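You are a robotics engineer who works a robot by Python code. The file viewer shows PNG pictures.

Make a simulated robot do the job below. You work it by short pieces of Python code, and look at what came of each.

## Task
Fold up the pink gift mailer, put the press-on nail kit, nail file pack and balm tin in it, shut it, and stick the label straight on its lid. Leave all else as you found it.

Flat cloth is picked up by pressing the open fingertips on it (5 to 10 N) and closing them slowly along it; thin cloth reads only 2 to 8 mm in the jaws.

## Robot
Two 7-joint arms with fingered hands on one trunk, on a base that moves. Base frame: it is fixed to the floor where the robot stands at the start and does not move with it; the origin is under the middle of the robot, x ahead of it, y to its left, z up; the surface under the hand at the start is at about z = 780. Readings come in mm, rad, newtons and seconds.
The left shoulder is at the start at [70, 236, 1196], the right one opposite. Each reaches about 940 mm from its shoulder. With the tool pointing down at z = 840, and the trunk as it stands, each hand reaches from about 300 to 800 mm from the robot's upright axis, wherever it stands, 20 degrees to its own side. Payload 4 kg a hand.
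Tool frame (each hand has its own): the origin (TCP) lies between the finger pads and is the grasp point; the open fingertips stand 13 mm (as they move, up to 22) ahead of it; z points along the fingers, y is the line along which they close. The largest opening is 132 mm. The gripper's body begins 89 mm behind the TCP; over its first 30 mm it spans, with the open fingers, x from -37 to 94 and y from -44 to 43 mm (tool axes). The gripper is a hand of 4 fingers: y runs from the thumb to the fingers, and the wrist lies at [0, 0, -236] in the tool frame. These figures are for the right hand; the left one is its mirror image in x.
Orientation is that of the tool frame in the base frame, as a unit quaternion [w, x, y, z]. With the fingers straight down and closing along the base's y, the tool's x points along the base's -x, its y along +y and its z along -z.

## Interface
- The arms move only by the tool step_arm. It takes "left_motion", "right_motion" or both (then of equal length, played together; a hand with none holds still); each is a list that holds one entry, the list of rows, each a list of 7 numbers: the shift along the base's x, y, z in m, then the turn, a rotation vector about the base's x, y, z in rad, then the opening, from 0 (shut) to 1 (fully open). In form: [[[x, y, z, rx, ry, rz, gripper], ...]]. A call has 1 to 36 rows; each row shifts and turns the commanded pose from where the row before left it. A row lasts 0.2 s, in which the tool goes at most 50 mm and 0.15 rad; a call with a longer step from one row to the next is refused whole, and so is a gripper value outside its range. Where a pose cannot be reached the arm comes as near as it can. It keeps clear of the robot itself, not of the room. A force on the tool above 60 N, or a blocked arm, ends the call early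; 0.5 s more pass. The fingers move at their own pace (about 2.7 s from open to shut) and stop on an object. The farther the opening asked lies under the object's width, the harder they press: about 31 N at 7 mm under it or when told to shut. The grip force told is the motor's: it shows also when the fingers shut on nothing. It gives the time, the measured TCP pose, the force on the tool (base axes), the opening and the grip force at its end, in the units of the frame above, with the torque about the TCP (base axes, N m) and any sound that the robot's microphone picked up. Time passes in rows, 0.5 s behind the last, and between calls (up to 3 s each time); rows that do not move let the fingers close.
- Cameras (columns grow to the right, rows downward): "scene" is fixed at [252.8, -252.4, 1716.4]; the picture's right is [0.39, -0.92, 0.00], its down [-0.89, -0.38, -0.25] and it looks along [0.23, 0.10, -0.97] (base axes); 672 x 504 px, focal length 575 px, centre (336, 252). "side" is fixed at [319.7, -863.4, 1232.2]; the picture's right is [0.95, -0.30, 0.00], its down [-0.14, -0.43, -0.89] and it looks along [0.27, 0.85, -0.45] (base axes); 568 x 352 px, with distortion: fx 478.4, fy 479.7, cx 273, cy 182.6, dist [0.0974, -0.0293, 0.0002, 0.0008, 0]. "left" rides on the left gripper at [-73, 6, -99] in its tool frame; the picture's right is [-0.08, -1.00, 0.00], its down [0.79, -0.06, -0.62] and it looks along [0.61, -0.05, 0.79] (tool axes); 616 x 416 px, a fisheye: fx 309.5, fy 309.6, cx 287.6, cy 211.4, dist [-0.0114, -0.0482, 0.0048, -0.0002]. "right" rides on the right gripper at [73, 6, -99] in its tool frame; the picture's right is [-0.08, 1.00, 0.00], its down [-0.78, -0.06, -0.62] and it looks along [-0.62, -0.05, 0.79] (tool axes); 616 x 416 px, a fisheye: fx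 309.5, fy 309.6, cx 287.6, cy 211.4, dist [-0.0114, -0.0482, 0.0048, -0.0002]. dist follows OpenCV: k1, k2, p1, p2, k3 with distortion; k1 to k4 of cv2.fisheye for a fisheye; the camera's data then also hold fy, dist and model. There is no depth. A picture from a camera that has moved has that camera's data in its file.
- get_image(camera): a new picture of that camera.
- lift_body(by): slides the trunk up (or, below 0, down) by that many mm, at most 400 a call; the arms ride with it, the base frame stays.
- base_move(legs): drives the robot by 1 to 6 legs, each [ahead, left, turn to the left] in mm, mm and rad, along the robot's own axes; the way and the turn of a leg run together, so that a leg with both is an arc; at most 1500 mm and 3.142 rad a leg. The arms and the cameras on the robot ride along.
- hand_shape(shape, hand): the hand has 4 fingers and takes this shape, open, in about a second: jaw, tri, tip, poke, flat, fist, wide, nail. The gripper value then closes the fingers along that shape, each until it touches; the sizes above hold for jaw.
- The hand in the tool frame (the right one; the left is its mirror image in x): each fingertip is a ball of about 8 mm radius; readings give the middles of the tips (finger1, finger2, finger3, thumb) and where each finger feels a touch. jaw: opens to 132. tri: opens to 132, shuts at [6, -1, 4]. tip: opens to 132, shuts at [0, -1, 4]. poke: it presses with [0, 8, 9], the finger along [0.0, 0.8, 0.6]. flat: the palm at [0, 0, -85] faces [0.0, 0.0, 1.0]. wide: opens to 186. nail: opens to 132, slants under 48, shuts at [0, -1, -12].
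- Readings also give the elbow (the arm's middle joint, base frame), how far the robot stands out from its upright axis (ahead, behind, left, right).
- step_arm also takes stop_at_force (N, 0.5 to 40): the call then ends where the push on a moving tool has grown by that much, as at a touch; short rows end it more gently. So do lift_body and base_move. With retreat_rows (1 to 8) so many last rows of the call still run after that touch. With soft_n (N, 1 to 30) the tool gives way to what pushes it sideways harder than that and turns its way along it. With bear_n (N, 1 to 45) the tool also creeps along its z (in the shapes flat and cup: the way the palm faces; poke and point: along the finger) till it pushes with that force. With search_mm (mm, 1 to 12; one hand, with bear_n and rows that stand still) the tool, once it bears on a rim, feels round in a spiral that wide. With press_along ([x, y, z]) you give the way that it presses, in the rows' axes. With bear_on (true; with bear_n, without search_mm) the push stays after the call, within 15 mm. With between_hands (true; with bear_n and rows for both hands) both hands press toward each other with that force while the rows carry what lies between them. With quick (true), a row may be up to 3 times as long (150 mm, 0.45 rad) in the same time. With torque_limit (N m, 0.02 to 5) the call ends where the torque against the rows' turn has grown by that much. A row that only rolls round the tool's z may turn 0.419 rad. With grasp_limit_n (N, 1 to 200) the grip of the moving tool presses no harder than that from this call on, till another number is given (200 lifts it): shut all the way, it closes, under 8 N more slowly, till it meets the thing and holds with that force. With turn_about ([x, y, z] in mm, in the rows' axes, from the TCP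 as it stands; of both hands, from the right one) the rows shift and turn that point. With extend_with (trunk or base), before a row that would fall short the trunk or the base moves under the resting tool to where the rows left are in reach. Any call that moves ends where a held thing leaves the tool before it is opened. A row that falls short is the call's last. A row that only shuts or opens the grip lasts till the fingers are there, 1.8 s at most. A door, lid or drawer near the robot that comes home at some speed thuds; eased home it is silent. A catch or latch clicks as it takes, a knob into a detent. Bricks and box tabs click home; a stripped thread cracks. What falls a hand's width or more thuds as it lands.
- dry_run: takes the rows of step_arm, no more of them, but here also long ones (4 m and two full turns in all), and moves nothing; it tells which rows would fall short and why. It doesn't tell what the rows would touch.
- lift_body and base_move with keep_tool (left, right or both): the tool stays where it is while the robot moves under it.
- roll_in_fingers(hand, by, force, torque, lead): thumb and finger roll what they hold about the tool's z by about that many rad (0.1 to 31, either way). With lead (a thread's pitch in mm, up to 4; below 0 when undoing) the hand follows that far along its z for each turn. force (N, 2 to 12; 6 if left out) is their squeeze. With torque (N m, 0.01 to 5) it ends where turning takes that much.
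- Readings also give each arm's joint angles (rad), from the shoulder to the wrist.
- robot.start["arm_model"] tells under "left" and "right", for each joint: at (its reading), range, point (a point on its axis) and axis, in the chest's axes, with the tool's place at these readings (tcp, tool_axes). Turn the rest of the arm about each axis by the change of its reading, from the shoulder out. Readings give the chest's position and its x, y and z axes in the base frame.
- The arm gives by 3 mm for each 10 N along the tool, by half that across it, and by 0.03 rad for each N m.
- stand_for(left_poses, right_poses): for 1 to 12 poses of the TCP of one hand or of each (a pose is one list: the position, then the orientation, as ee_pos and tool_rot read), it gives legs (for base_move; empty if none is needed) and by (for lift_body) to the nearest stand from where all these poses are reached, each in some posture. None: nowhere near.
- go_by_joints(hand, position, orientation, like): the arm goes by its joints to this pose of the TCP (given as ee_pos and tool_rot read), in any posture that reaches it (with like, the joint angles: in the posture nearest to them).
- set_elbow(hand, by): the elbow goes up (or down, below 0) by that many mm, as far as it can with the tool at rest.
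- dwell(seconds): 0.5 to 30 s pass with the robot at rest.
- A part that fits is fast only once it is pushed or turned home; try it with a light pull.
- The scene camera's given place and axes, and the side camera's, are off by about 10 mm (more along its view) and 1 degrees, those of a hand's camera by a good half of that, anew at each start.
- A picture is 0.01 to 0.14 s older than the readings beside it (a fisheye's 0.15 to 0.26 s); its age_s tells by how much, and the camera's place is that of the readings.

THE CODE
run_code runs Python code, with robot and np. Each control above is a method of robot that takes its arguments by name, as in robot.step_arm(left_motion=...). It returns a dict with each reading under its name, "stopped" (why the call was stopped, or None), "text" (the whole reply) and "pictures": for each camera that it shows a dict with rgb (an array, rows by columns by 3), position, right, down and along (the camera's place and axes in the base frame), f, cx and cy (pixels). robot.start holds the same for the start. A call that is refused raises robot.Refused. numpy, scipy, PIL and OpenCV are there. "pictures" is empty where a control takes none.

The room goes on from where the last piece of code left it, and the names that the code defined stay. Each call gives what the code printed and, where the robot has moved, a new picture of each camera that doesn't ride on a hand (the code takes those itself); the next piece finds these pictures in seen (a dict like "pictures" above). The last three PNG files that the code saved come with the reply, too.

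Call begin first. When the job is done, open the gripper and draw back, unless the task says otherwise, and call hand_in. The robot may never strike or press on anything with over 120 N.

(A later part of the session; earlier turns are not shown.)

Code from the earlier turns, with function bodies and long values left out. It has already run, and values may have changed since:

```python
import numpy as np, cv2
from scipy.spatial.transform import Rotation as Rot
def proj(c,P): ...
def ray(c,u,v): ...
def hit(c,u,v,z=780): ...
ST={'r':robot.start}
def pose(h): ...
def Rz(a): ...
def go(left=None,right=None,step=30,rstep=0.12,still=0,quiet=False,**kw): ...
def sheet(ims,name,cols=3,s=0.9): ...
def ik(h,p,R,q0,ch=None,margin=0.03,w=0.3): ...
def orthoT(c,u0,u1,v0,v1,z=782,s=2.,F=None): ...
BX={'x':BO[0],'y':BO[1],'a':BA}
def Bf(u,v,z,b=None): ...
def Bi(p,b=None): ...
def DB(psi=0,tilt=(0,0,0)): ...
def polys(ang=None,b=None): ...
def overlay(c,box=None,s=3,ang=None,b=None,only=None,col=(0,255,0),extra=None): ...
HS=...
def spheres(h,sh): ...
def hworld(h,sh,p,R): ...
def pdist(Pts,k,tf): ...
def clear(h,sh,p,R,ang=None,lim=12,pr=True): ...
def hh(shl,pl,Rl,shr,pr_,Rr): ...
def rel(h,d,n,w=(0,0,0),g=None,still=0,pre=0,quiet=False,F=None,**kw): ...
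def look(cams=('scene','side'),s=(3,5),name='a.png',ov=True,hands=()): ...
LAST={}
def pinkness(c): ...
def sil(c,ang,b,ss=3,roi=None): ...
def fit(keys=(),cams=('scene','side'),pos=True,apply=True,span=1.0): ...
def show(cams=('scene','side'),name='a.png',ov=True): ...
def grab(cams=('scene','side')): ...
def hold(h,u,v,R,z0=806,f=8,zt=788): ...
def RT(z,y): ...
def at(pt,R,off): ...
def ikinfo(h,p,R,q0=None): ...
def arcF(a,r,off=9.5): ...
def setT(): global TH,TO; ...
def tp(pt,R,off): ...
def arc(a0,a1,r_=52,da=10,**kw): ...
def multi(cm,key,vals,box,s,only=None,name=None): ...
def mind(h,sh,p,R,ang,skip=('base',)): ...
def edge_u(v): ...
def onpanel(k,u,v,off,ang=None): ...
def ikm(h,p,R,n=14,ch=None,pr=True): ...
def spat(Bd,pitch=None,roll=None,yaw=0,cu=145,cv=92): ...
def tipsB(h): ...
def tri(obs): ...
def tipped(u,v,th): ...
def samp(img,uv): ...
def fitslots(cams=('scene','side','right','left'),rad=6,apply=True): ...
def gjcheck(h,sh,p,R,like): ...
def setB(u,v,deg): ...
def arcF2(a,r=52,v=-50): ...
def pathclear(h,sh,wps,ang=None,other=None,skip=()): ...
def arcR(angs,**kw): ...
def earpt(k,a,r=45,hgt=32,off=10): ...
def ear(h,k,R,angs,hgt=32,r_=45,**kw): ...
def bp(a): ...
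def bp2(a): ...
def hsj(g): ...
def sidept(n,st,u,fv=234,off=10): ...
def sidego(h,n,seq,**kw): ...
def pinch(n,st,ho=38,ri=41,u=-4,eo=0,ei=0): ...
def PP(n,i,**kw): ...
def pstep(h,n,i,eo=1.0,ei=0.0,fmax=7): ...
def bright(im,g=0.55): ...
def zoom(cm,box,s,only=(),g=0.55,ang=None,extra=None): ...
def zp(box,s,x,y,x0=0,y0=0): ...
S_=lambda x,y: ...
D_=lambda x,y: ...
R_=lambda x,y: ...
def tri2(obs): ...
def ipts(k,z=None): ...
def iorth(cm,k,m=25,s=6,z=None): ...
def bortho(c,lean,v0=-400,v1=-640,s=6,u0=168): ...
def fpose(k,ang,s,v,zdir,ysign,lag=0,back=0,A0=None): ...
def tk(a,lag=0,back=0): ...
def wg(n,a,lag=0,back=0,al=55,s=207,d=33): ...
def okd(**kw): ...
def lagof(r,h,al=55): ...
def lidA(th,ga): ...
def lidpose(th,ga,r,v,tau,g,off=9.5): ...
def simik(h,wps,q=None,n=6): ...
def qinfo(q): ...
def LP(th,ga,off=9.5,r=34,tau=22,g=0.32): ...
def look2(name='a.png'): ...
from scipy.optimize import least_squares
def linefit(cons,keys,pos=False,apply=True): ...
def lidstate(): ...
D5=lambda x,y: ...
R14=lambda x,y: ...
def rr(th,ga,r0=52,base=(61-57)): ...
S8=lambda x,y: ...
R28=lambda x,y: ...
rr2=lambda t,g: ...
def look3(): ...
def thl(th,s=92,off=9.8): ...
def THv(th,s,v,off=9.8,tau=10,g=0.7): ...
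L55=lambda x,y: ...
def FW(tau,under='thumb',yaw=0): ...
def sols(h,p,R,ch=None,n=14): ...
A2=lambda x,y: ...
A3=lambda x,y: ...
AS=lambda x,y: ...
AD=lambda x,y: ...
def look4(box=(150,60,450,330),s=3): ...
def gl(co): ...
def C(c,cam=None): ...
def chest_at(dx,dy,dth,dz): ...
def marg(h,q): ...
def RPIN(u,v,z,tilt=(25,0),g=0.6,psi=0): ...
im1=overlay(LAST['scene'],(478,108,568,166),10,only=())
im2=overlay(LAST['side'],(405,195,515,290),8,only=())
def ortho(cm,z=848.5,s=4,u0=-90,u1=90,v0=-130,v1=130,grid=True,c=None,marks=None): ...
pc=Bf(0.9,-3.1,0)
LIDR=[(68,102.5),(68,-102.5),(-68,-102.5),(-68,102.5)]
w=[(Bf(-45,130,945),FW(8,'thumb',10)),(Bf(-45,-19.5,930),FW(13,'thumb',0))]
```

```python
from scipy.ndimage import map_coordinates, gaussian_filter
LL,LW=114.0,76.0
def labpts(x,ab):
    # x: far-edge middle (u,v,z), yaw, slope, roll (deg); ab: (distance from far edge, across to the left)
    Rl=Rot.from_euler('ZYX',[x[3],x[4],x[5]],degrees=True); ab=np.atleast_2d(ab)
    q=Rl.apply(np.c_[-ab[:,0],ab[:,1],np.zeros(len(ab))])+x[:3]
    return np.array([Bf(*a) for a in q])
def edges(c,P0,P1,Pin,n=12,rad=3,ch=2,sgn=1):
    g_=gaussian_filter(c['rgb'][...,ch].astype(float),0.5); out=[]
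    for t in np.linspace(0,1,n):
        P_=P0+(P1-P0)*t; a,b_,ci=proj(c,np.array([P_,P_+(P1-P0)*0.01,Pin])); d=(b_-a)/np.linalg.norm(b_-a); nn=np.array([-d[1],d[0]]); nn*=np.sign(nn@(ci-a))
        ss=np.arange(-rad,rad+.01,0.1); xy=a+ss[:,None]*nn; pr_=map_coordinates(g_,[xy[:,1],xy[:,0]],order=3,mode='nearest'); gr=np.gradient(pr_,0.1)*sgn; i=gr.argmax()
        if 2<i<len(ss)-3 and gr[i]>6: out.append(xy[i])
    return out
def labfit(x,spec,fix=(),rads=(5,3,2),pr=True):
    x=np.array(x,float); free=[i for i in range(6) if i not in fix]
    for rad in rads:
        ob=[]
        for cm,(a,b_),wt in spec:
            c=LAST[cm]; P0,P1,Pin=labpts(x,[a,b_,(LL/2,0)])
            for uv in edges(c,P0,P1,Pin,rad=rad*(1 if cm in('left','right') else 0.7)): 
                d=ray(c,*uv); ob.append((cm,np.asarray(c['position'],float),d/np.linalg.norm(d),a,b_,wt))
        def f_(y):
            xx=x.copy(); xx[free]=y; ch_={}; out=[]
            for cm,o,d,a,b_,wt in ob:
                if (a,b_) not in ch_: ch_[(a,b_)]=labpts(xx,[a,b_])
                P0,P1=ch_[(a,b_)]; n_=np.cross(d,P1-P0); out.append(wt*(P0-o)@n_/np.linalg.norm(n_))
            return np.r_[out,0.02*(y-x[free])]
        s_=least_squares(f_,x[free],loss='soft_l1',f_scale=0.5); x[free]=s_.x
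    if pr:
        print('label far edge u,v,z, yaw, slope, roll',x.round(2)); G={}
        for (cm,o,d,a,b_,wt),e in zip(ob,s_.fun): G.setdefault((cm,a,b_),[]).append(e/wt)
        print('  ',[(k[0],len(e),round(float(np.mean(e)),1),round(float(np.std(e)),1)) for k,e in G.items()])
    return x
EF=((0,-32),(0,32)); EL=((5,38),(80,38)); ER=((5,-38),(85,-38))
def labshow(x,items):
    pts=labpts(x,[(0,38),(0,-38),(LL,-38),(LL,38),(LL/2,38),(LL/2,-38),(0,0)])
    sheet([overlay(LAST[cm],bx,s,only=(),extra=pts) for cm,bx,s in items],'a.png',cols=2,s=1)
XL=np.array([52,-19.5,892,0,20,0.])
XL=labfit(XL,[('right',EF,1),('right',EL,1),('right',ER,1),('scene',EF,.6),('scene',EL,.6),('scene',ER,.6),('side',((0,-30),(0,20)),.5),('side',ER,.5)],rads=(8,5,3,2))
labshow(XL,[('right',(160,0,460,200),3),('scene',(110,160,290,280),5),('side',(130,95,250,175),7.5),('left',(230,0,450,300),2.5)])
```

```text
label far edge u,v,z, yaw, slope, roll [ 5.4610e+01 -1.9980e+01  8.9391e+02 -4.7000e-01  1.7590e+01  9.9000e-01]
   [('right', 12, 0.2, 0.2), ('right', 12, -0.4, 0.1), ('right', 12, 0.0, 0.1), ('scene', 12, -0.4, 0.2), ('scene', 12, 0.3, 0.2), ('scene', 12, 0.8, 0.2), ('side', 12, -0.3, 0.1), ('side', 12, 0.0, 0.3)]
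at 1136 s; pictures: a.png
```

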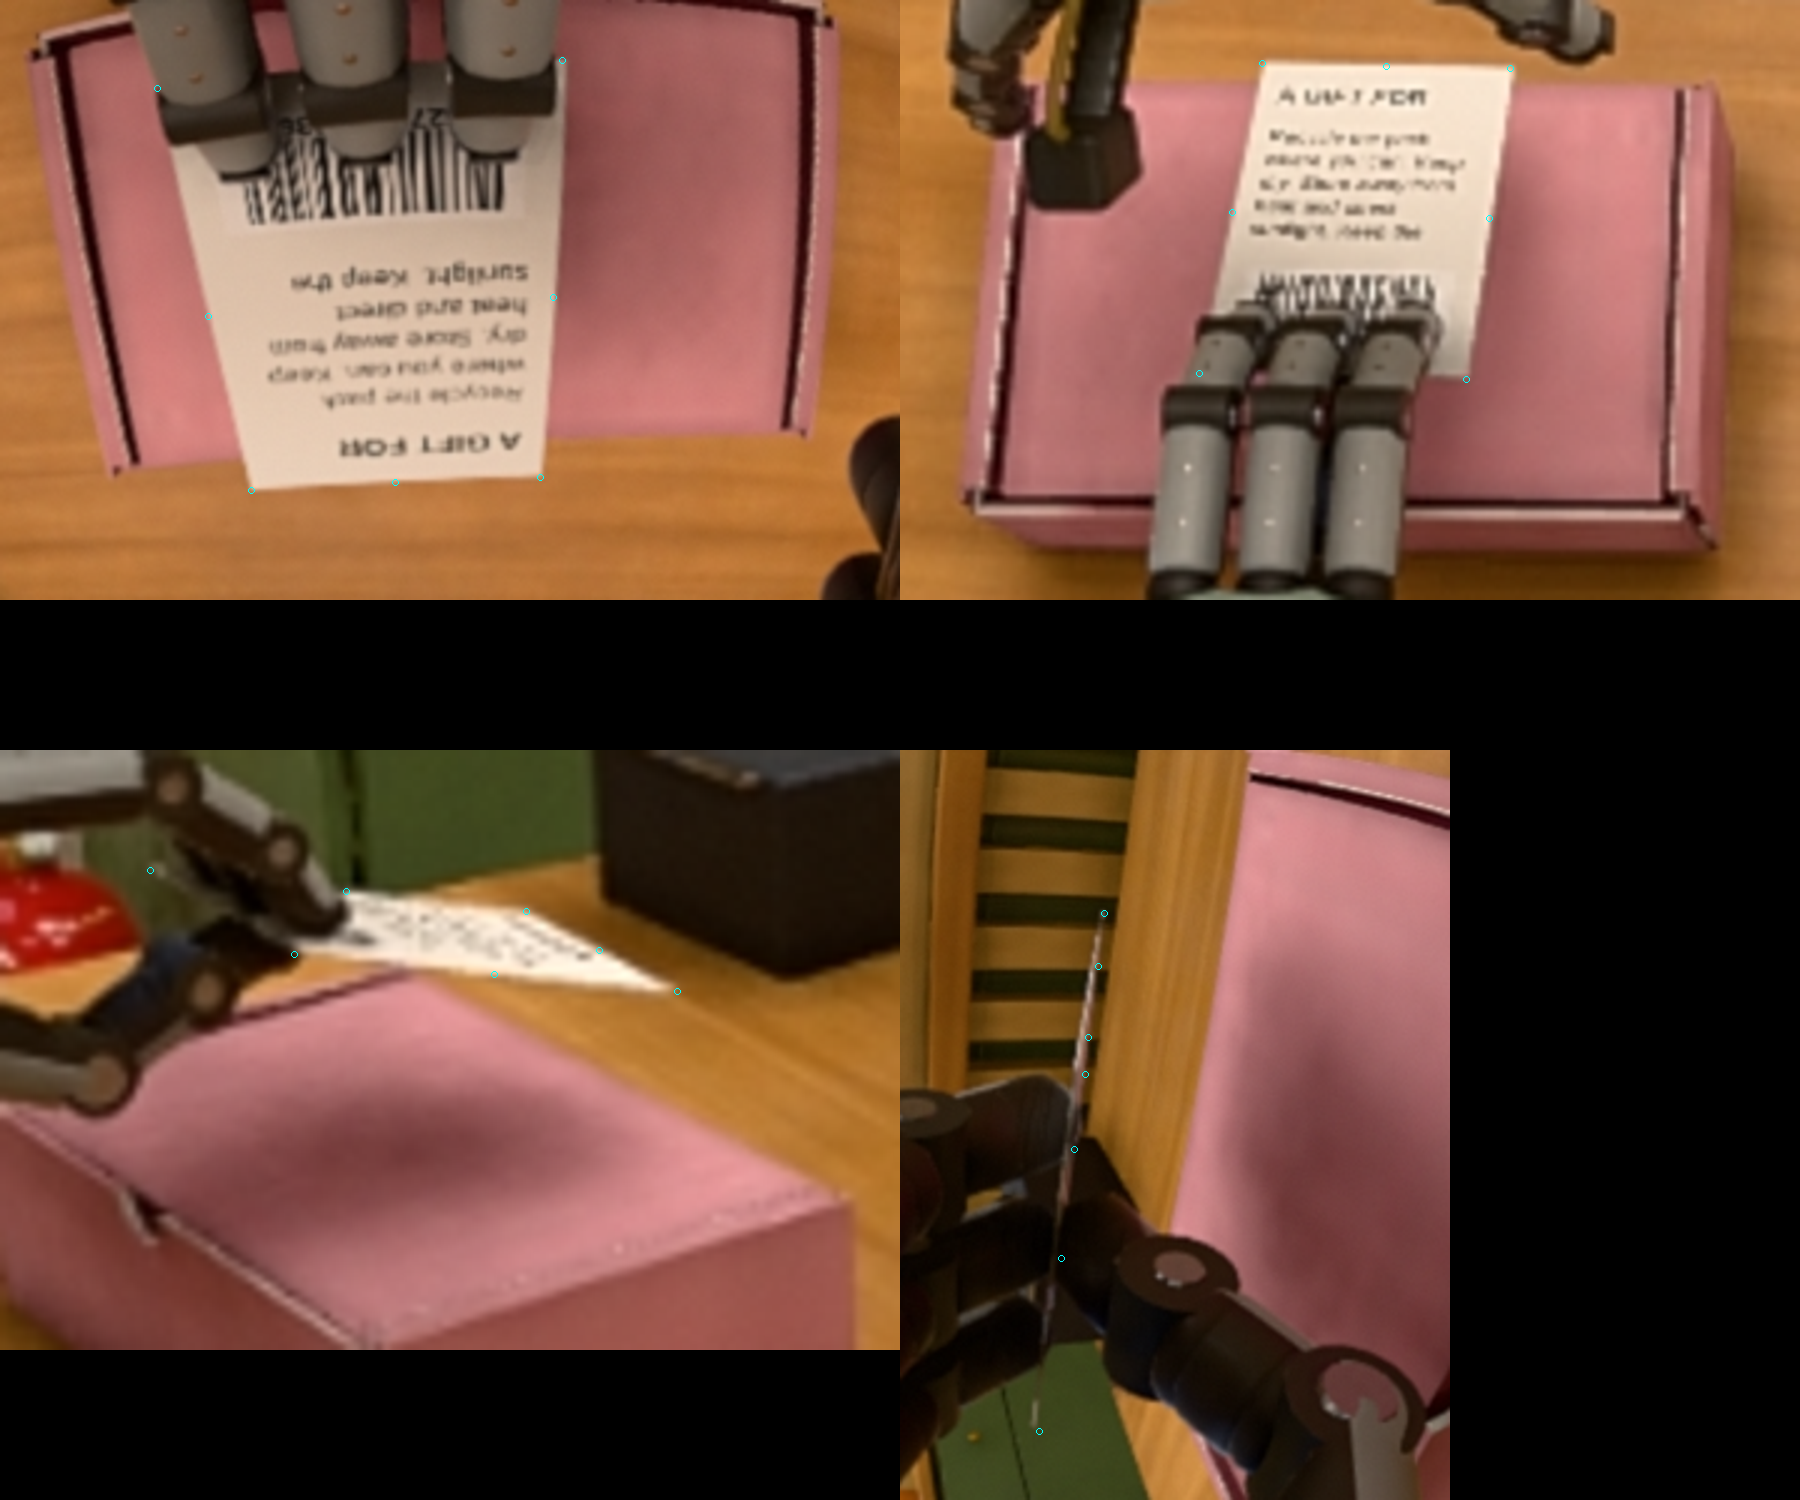

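```python
np.set_printoptions(suppress=True)
def Rlab(x): return Rz(BX['a'])*Rot.from_euler('ZYX',[x[3],x[4],x[5]],degrees=True)
def hand_for(x_now,x_new):
    p,R=pose('left'); dR=Rlab(x_new)*Rlab(x_now).inv()
    return Bf(*x_new[:3])+dR.apply(p-Bf(*x_now[:3])), dR*R
for sl in (18,20,21.5,23):
    P_,R_=hand_for(XL,[57,-19.5,850,0,sl,0]); print(sl,Bi(P_).round(1),clear('left',hsj(0),P_,R_,lim=20,pr=False))
P_,R_=hand_for(XL,[57,-19.5,850,0,21.5,0])
qr0=np.array(ST['r']['right_joint angles'])
for tilt,g,psi in [((20,10),0.6,0),((20,0),0.6,0),((25,0),0.4,0),((20,0),0.6,0.4),((20,5),0.6,0.8),((20,0),0.6,-0.4)]:
    w_=RPIN(51,-19.5,862,tilt,g,psi); HS['jr']=HS[hsj(g)].copy(); hsj(0)
    q_,e_=ik('right',w_[0],w_[1],qr0)
    print(tilt,g,psi,hh('j',P_,R_,'jr',w_[0],w_[1]),clear('right','jr',w_[0],w_[1],lim=20,pr=False),q_.round(2),round(e_,1))
```

```text
18 [-45.7 -20.4 885.9] {'F': (2.0, 'th.2'), 'lid': (8.9, 'th.2'), 'tuck': (8.9, 'th.2')}
20 [-44.4 -20.4 889.5] {'F': (5.6, 'th.2'), 'lid': (12.4, 'th.2'), 'tuck': (12.4, 'th.2')}
21.5 [-43.3 -20.4 892.1] {'F': (8.5, 'th.2'), 'lid': (15.3, 'th.2'), 'tuck': (15.3, 'th.2')}
23 [-42.2 -20.4 894.8] {'F': (11.6, 'th.2'), 'lid': (18.3, 'th.2'), 'tuck': (18.3, 'th.2')}
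(20, 10) 0.6 0 (10.5, 'f3.1', 'cam') {'B': (12.9, 'th.3'), 'lid': (2.6, 'th.3')} [ 1.54  0.27 -1.89  1.29 -0.86 -0.03  1.34] 0.0
(20, 0) 0.6 0 (34.5, 'f3.1', 'cam') {'B': (12.8, 'th.3'), 'lid': (2.6, 'th.3')} [ 1.51  0.21 -1.84  1.05 -0.96  0.21  1.22] 0.0
(25, 0) 0.4 0 (30.4, 'f2.1', 'cam') {'B': (12.9, 'th.3'), 'lid': (2.7, 'th.3')} [ 1.45  0.33 -1.75  1.16 -0.92  0.16  1.17] 0.0
(20, 0) 0.6 0.4 (14.3, 'f1.1', 'cam') {'B': (12.8, 'th.3'), 'lid': (2.6, 'th.3')} [ 1.56  0.24 -1.94  1.19 -0.88  0.22  0.94] 0.0
(20, 5) 0.6 0.8 (-6.3, 'f3.2', 'f1.1') {'B': (12.8, 'th.3'), 'lid': (2.6, 'th.3')} [ 1.59  0.3  -1.99  1.39 -0.81  0.05  0.63] 0.0
(20, 0) 0.6 -0.4 (60.6, 'f3.2', 'cam') {'B': (12.8, 'th.3'), 'lid': (2.6, 'th.3')} [ 1.51  0.17 -1.87  0.95 -0.96  0.28  1.57] 0.0
at 1136 s; pictures: none, as the robot has not moved
```

```python
XT=np.array([57,-19.5,858,0,21,0.])
w=[hand_for(XL,XT)]
if okd(left=w): go(left=w,step=5,rstep=0.02,still=3)
w=[(Bf(30,-20,960),DB(0),1.0)]
print(hh(hsj(0),*pose('left'),'jaw1',w[0][0],w[0][1]))
if okd(right=w): go(right=w,step=15,still=3,quiet=True)
grab(('scene','side','right','left'))
SPEC=[('right',EF,1),('right',EL,1),('right',ER,1),('scene',EF,.6),('scene',EL,.6),('scene',ER,.6),('side',((0,-30),(0,20)),.5),('side',ER,.5)]
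XL=labfit(XT,SPEC,rads=(6,4,3,2)); print(Bi(pose('left')[0]))
labshow(XL,[('right',(120,0,480,230),2.6),('scene',(110,160,290,280),5),('side',(130,105,250,185),7.5),('left',(230,0,450,300),2.5)])
```

```text
t=1138.0 stop=None
 left p=[381.6, 23.5, 899.0] F=[-0.1, -0.3, 0.1] T=[-0.02, -0.02, -0.02] w=0.0 g=9.7
  | left_mean force: [0.19, 0.38, 0.4]
  | left_touch: [[-23.6, -1.1, 4.3], [-0.1, -0.7, 4.8], [23.3, -0.5, 4.3], [-0.7, -0.8, 4.1]]
  | right_mean force: [0.07, 0.03, -0.37]
(59.4, 'f3.2', 'f1.3')
label far edge u,v,z, yaw, slope, roll [ 56.09 -20.79 858.43  -0.67  21.42  -0.09]
   [('right', 12, 0.5, 0.2), ('right', 12, -0.2, 0.1), ('right', 12, -0.0, 0.0), ('scene', 12, -1.2, 0.3), ('scene', 12, 0.2, 0.2), ('scene', 12, 0.7, 0.2), ('side', 12, -0.6, 0.3), ('side', 12, -0.1, 0.3)]
[-41.84451774 -20.38106485 899.        ]
at 1140 s; pictures: scene, side, a.png
```

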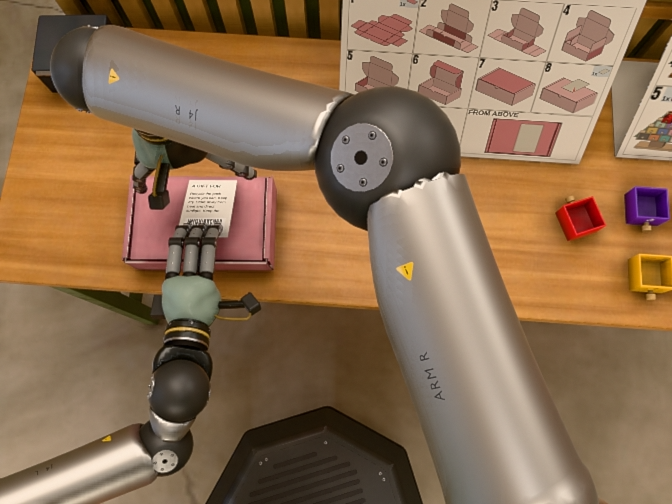

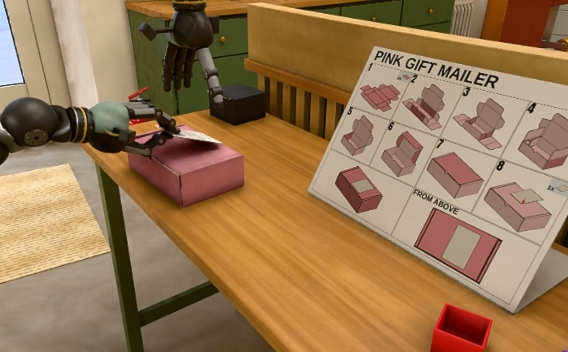

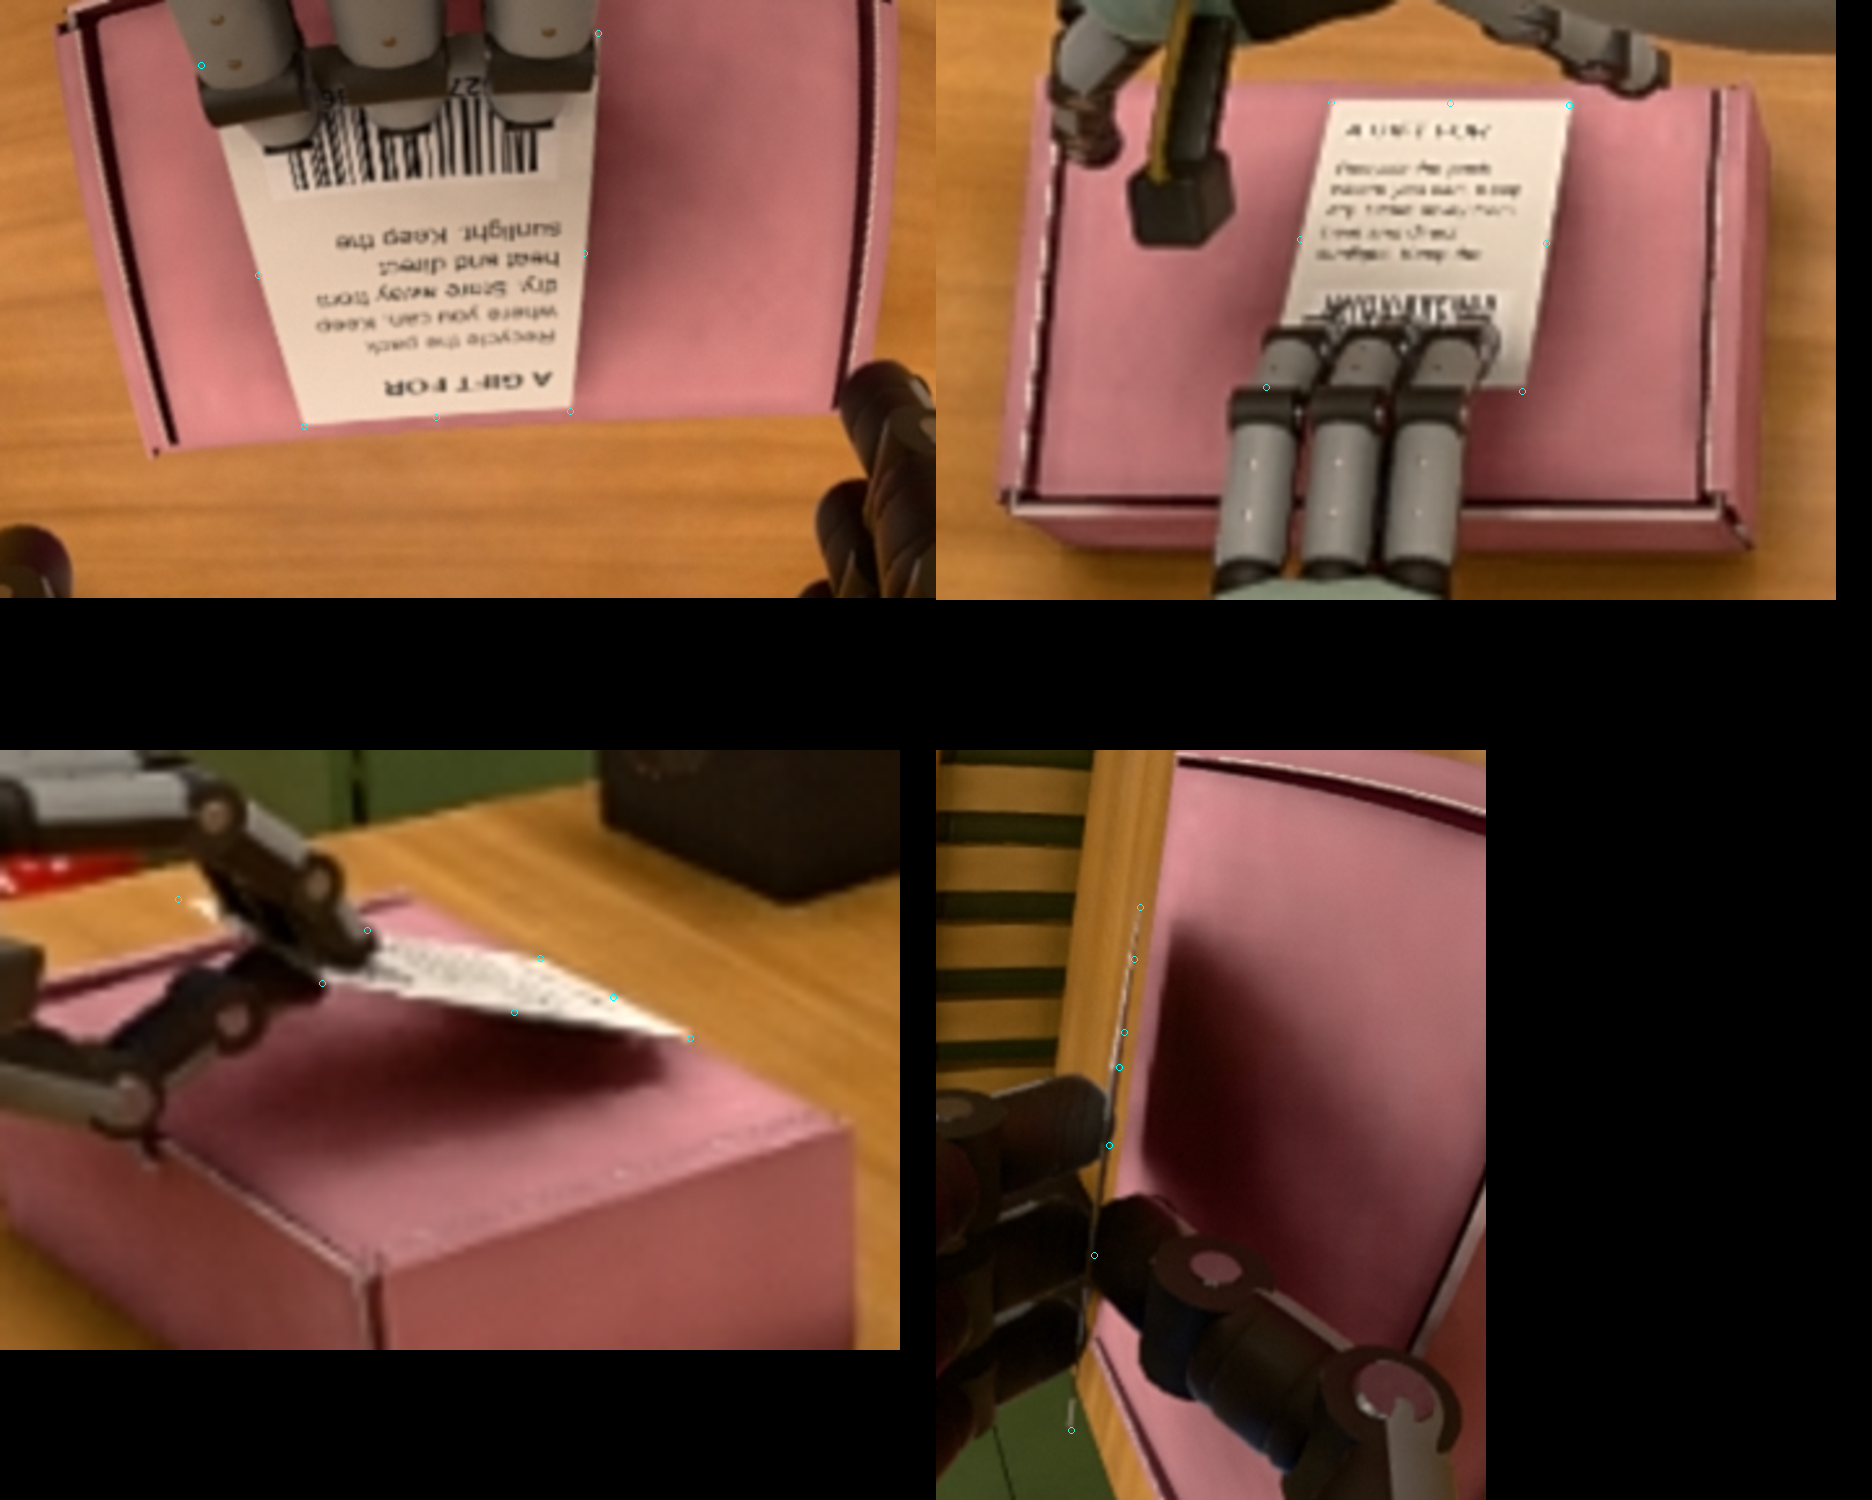

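```python
def lidz(u): return 850.5-(68-u)*0.047
def lidedges(cms=('right','scene')):
    for cm in cms:
        c=LAST[cm]; out={}
        for k,(a,b_) in {'back':((68,85),(68,-95)),'front':((-68,90),(-68,-90)),'L':((50,102.5),(-50,102.5)),'R':((60,-102.5),(-50,-102.5))}.items():
            pts=edges(c,Bf(*a,lidz(a[0])),Bf(*b_,lidz(b_[0])),Bf(0,0,848),n=30,rad=3 if cm!='scene' else 2,ch=2 if k=='back' else 0)
            Q=[]
            for uv in pts:
                q=Bi(hit(c,*uv,z=848)); q=Bi(hit(c,*uv,z=lidz(q[0]))); Q.append(q[:2])
            Q=np.array(Q)
            if len(Q)<8: continue
            i,j=(1,0) if k in('back','front') else (0,1)
            s_=least_squares(lambda y:y[0]+y[1]*Q[:,i]-Q[:,j],[np.median(Q[:,j]),0],loss='cauchy',f_scale=0.3)
            out[k]=(round(float(s_.x[0]),1),round(float(np.degrees(s_.x[1])*(-1 if i==1 else 1)),2),int((abs(s_.fun)<0.6).sum()))
        print(cm,'(offset, yaw, n)',out)
lidedges()
for cm in ('right','scene'):
    print(cm,end=' '); labfit(XL,[s_ for s_ in SPEC if s_[0]==cm],fix=(2,4,5),rads=(3,2))
```

```text
right (offset, yaw, n) {'L': (104.1, -0.43, 30), 'R': (-101.6, 0.22, 30)}
scene (offset, yaw, n) {'back': (65.8, -0.02, 19), 'front': (-69.6, -0.17, 19), 'L': (103.7, -0.47, 29), 'R': (-102.6, -0.25, 28)}
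right label far edge u,v,z, yaw, slope, roll [ 55.58 -20.55 858.43  -0.56  21.42  -0.09]
   [('right', 12, 0.0, 0.2), ('right', 12, -0.2, 0.2), ('right', 12, 0.2, 0.1)]
scene label far edge u,v,z, yaw, slope, roll [ 57.35 -21.38 858.43  -0.64  21.42  -0.09]
   [('scene', 12, 0.0, 0.3), ('scene', 12, -0.2, 0.2), ('scene', 12, 0.2, 0.2)]
at 1140 s; pictures: none, as the robot has not moved
```

```python
XT=XL+np.array([-1.0,2.3,-4,0.45,0,0])
w=[hand_for(XL,XT)]
go(left=w,step=2,rstep=0.01,still=3)
grab(('scene','side','right','left'))
XL=labfit(XT,SPEC,rads=(4,3,2)); print(Bi(pose('left')[0]))
for cm in ('right','scene'):
    print(cm,end=' '); labfit(XL,[s_ for s_ in SPEC if s_[0]==cm],fix=(2,4,5),rads=(3,2))
labshow(XL,[('side',(130,105,250,185),7.5),('left',(230,0,450,300),2.5)])
```

```text
t=1141.8 stop=None
 left p=[379.1, 24.5, 895.7] F=[-0.5, 0.3, 0.2] T=[0.0, -0.04, -0.01] w=0.0 g=9.7
  | left_mean force: [0.32, 0.07, 0.05]
  | left_touch: [[-23.4, -1.8, 3.4], [-0.1, -1.0, 4.0], [22.8, -0.7, 3.6], [-0.3, -0.5, 4.2]]
  | right_mean force: [-0.03, 0.16, -0.13]
label far edge u,v,z, yaw, slope, roll [ 55.77 -18.72 854.97  -0.15  21.22   0.03]
   [('right', 12, 0.6, 0.3), ('right', 12, -0.2, 0.1), ('right', 12, -0.1, 0.1), ('scene', 12, -1.1, 0.2), ('scene', 12, 0.2, 0.1), ('scene', 12, 0.7, 0.2), ('side', 12, -0.7, 0.1), ('side', 12, -0.1, 0.5)]
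[-43.8133696  -18.59679403 895.7       ]
right label far edge u,v,z, yaw, slope, roll [ 55.18 -18.43 854.97   0.04  21.22   0.03]
   [('right', 12, 0.0, 0.2), ('right', 12, -0.1, 0.1), ('right', 12, 0.1, 0.1)]
scene label far edge u,v,z, yaw, slope, roll [ 57.   -19.38 854.97  -0.22  21.22   0.03]
   [('scene', 12, 0.0, 0.2), ('scene', 12, -0.2, 0.2), ('scene', 12, 0.2, 0.2)]
at 1142 s; pictures: scene, side, a.png
```

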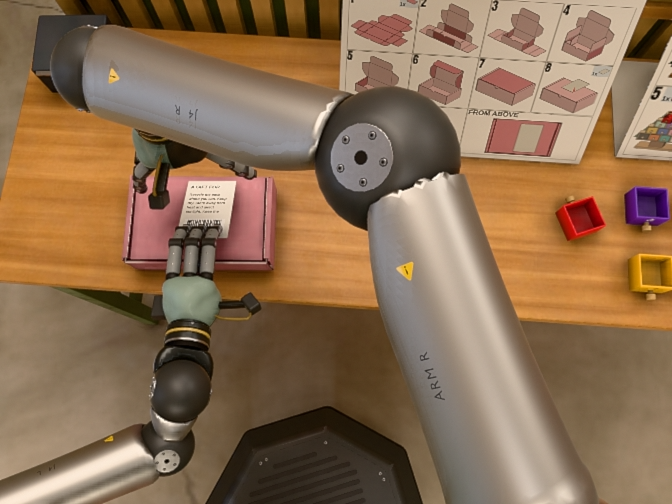

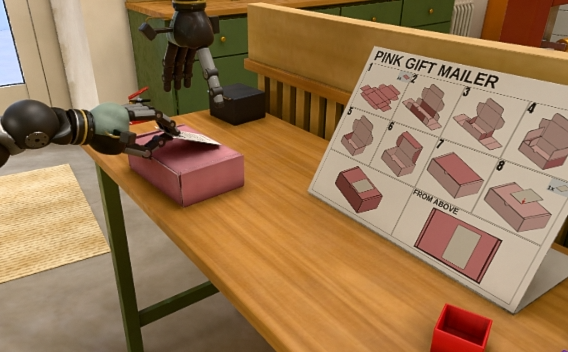

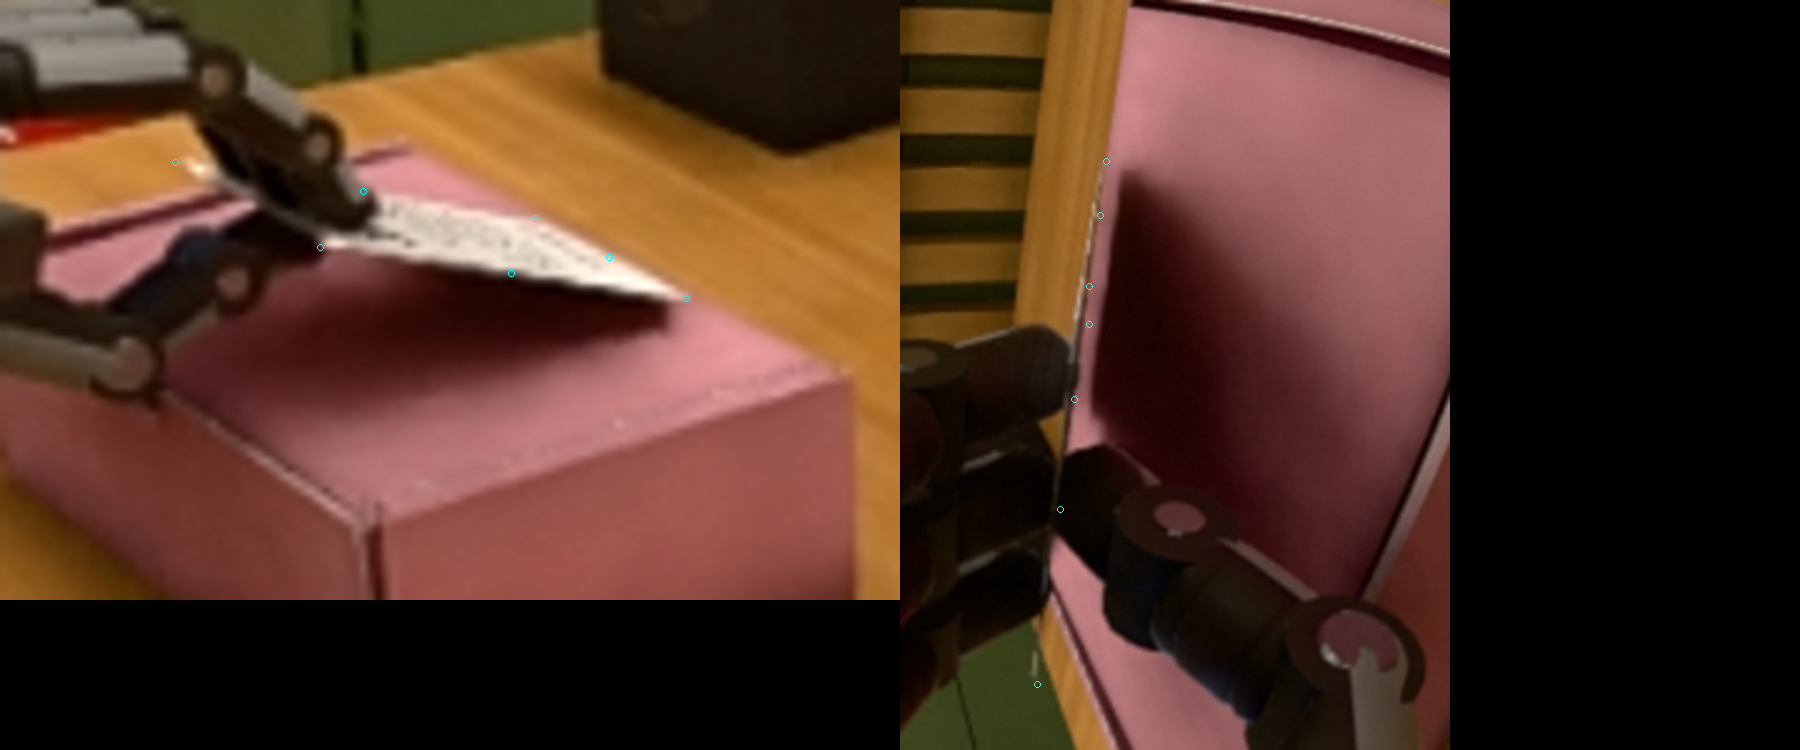

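```python
rel('left',(-0.5,0,-5.5),4,still=3,stop_at_force=3)
grab(('scene','side','right','left'))
XL=labfit(XL+np.array([0,0,-5,0,0,0]),SPEC,rads=(4,3,2)); print(Bi(pose('left')[0]))
for cm in ('right','scene'):
    print(cm,end=' '); labfit(XL,[s_ for s_ in SPEC if s_[0]==cm],fix=(2,4,5),rads=(3,2))
print(clear('left',hsj(0),*pose('left'),lim=15,pr=False))
labshow(XL,[('side',(130,105,250,185),7.5),('left',(230,0,450,300),2.5)])
```

```text
t=1143.3 stop=None
 left p=[379.3, 24.2, 891.3] F=[0.2, 0.7, 0.0] T=[0.0, -0.01, 0.0] w=0.0 g=10.3
  | left_mean force: [-0.12, 0.26, 0.05]
  | left_touch: [[-23.0, -1.3, 4.9], [-0.3, -0.9, 3.8], [22.7, -1.0, 4.8], [-0.2, -1.3, 3.3]]
  | right_mean force: [0.07, -0.06, -0.07]
   B: [-43.7 -19.  891.3]
label far edge u,v,z, yaw, slope, roll [ 56.19 -18.52 851.21  -0.05  19.86  -0.03]
   [('right', 12, 0.4, 0.3), ('right', 12, -0.2, 0.1), ('right', 12, -0.0, 0.1), ('scene', 12, -0.7, 0.1), ('scene', 12, 0.2, 0.2), ('scene', 12, 0.6, 0.2), ('side', 12, -0.5, 0.2), ('side', 12, 0.0, 0.4)]
[-43.74269232 -18.9503541  891.3       ]
right label far edge u,v,z, yaw, slope, roll [ 55.77 -18.31 851.21   0.08  19.86  -0.03]
   [('right', 12, 0.0, 0.2), ('right', 12, -0.1, 0.1), ('right', 12, 0.1, 0.1)]
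scene label far edge u,v,z, yaw, slope, roll [ 56.91 -19.16 851.21  -0.25  19.86  -0.03]
   [('scene', 12, 0.0, 0.2), ('scene', 12, -0.2, 0.2), ('scene', 12, 0.2, 0.2)]
{'F': (7.8, 'th.2'), 'lid': (14.5, 'th.2'), 'tuck': (14.5, 'th.2')}
at 1143 s; pictures: scene, side, a.png
```

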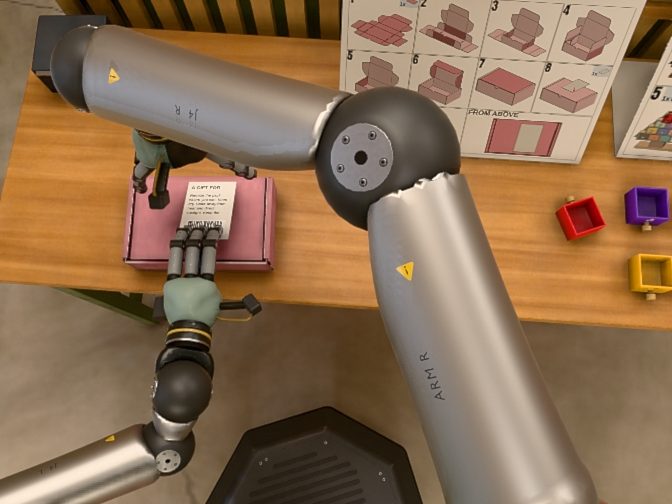

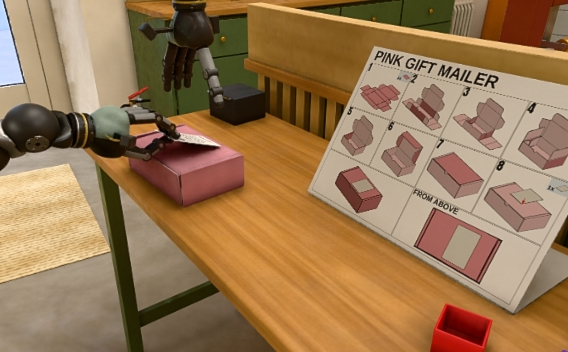

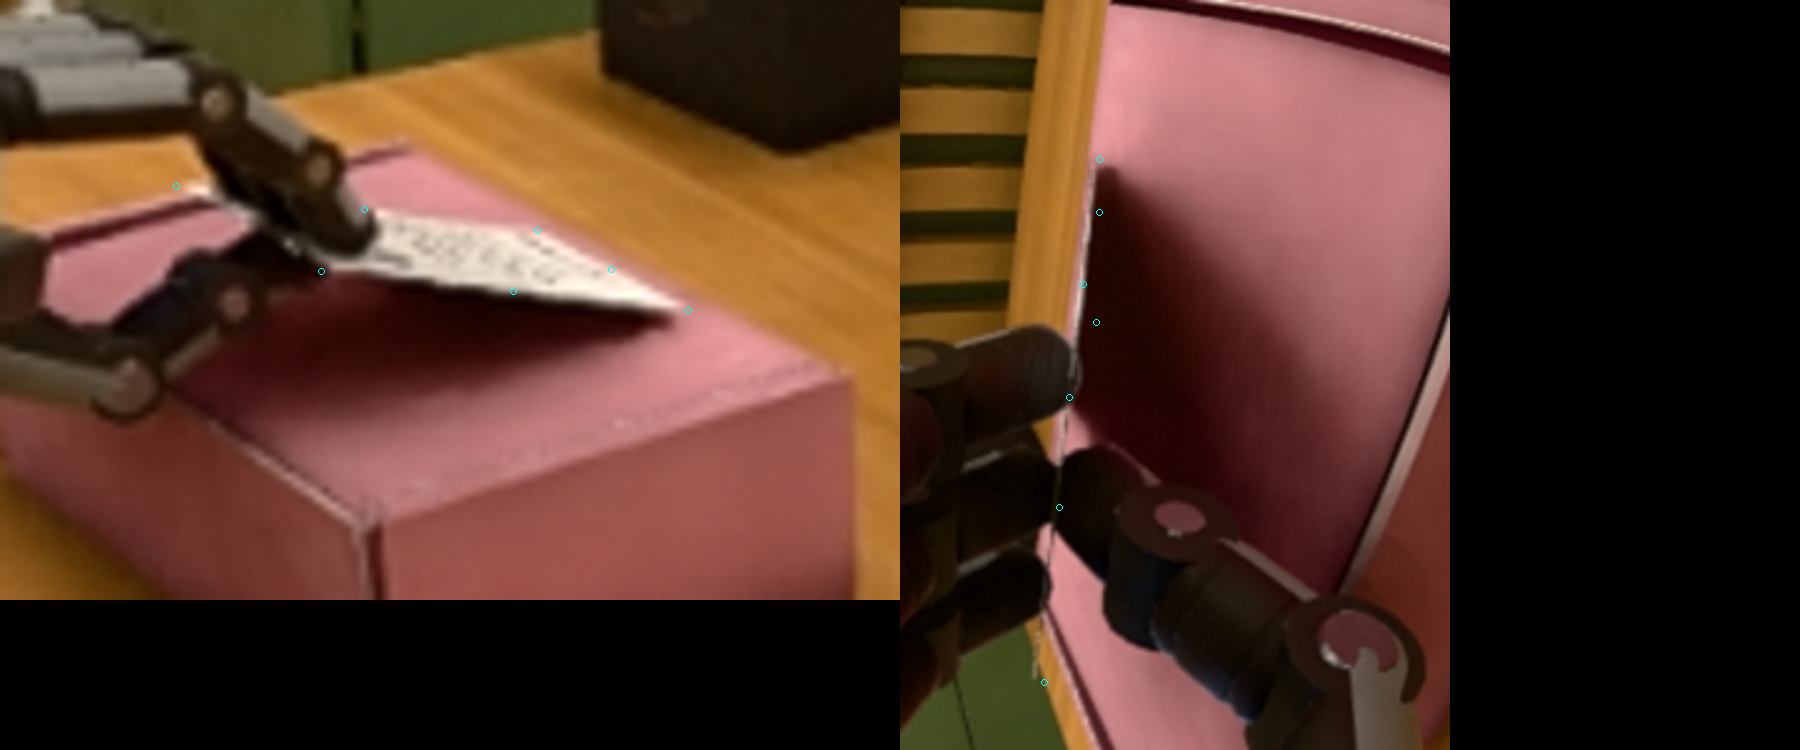

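```python
GP=0.5
w=[RPIN(52,-18.5,930,(22,0),GP),RPIN(52,-18.5,872,(22,0),GP)]
HS['jr']=HS[hsj(GP)].copy(); hsj(0)
print([hh('j',*pose('left'),'jr',a[0],a[1]) for a in w])
if okd(right=w): go(right=w,step=12,rstep=0.06,still=3)
print(tipsB('right'))
def look5():
    grab(('scene','side','right','left'))
    sheet([zoom('right',(60,60,520,400),2,g=0.9),zoom('scene',(110,160,290,280),5,g=1),zoom('side',(130,95,250,185),7.5,g=1),zoom('left',(150,0,500,300),2.4,g=0.8)],'a.png',cols=2,s=1)
look5()
```

```text
[(77.8, 'f2.3', 'th.3'), (41.7, 'f2.1', 'cam')]
t=1146.4 stop=None
 right p=[453.9, 96.8, 891.8] F=[-0.5, -0.4, 0.2] T=[0.0, 0.0, -0.04] w=66.1 g=0.1
  | left_mean force: [-0.08, 0.19, 0.06]
  | left_touch: [[-23.0, -1.2, 4.4], [0.8, 0.3, 4.1], [22.6, -0.5, 5.4], [-0.3, -1.2, 4.3]]
  | right_mean force: [0.04, 0.01, 0.11]
[[ 29.8  58.9 901.7]
 [ 52.4  60.3 902.1]
 [ 75.   58.9 902. ]
 [ 53.9 -18.8 871.4]]
at 1146 s; pictures: scene, side, a.png
```

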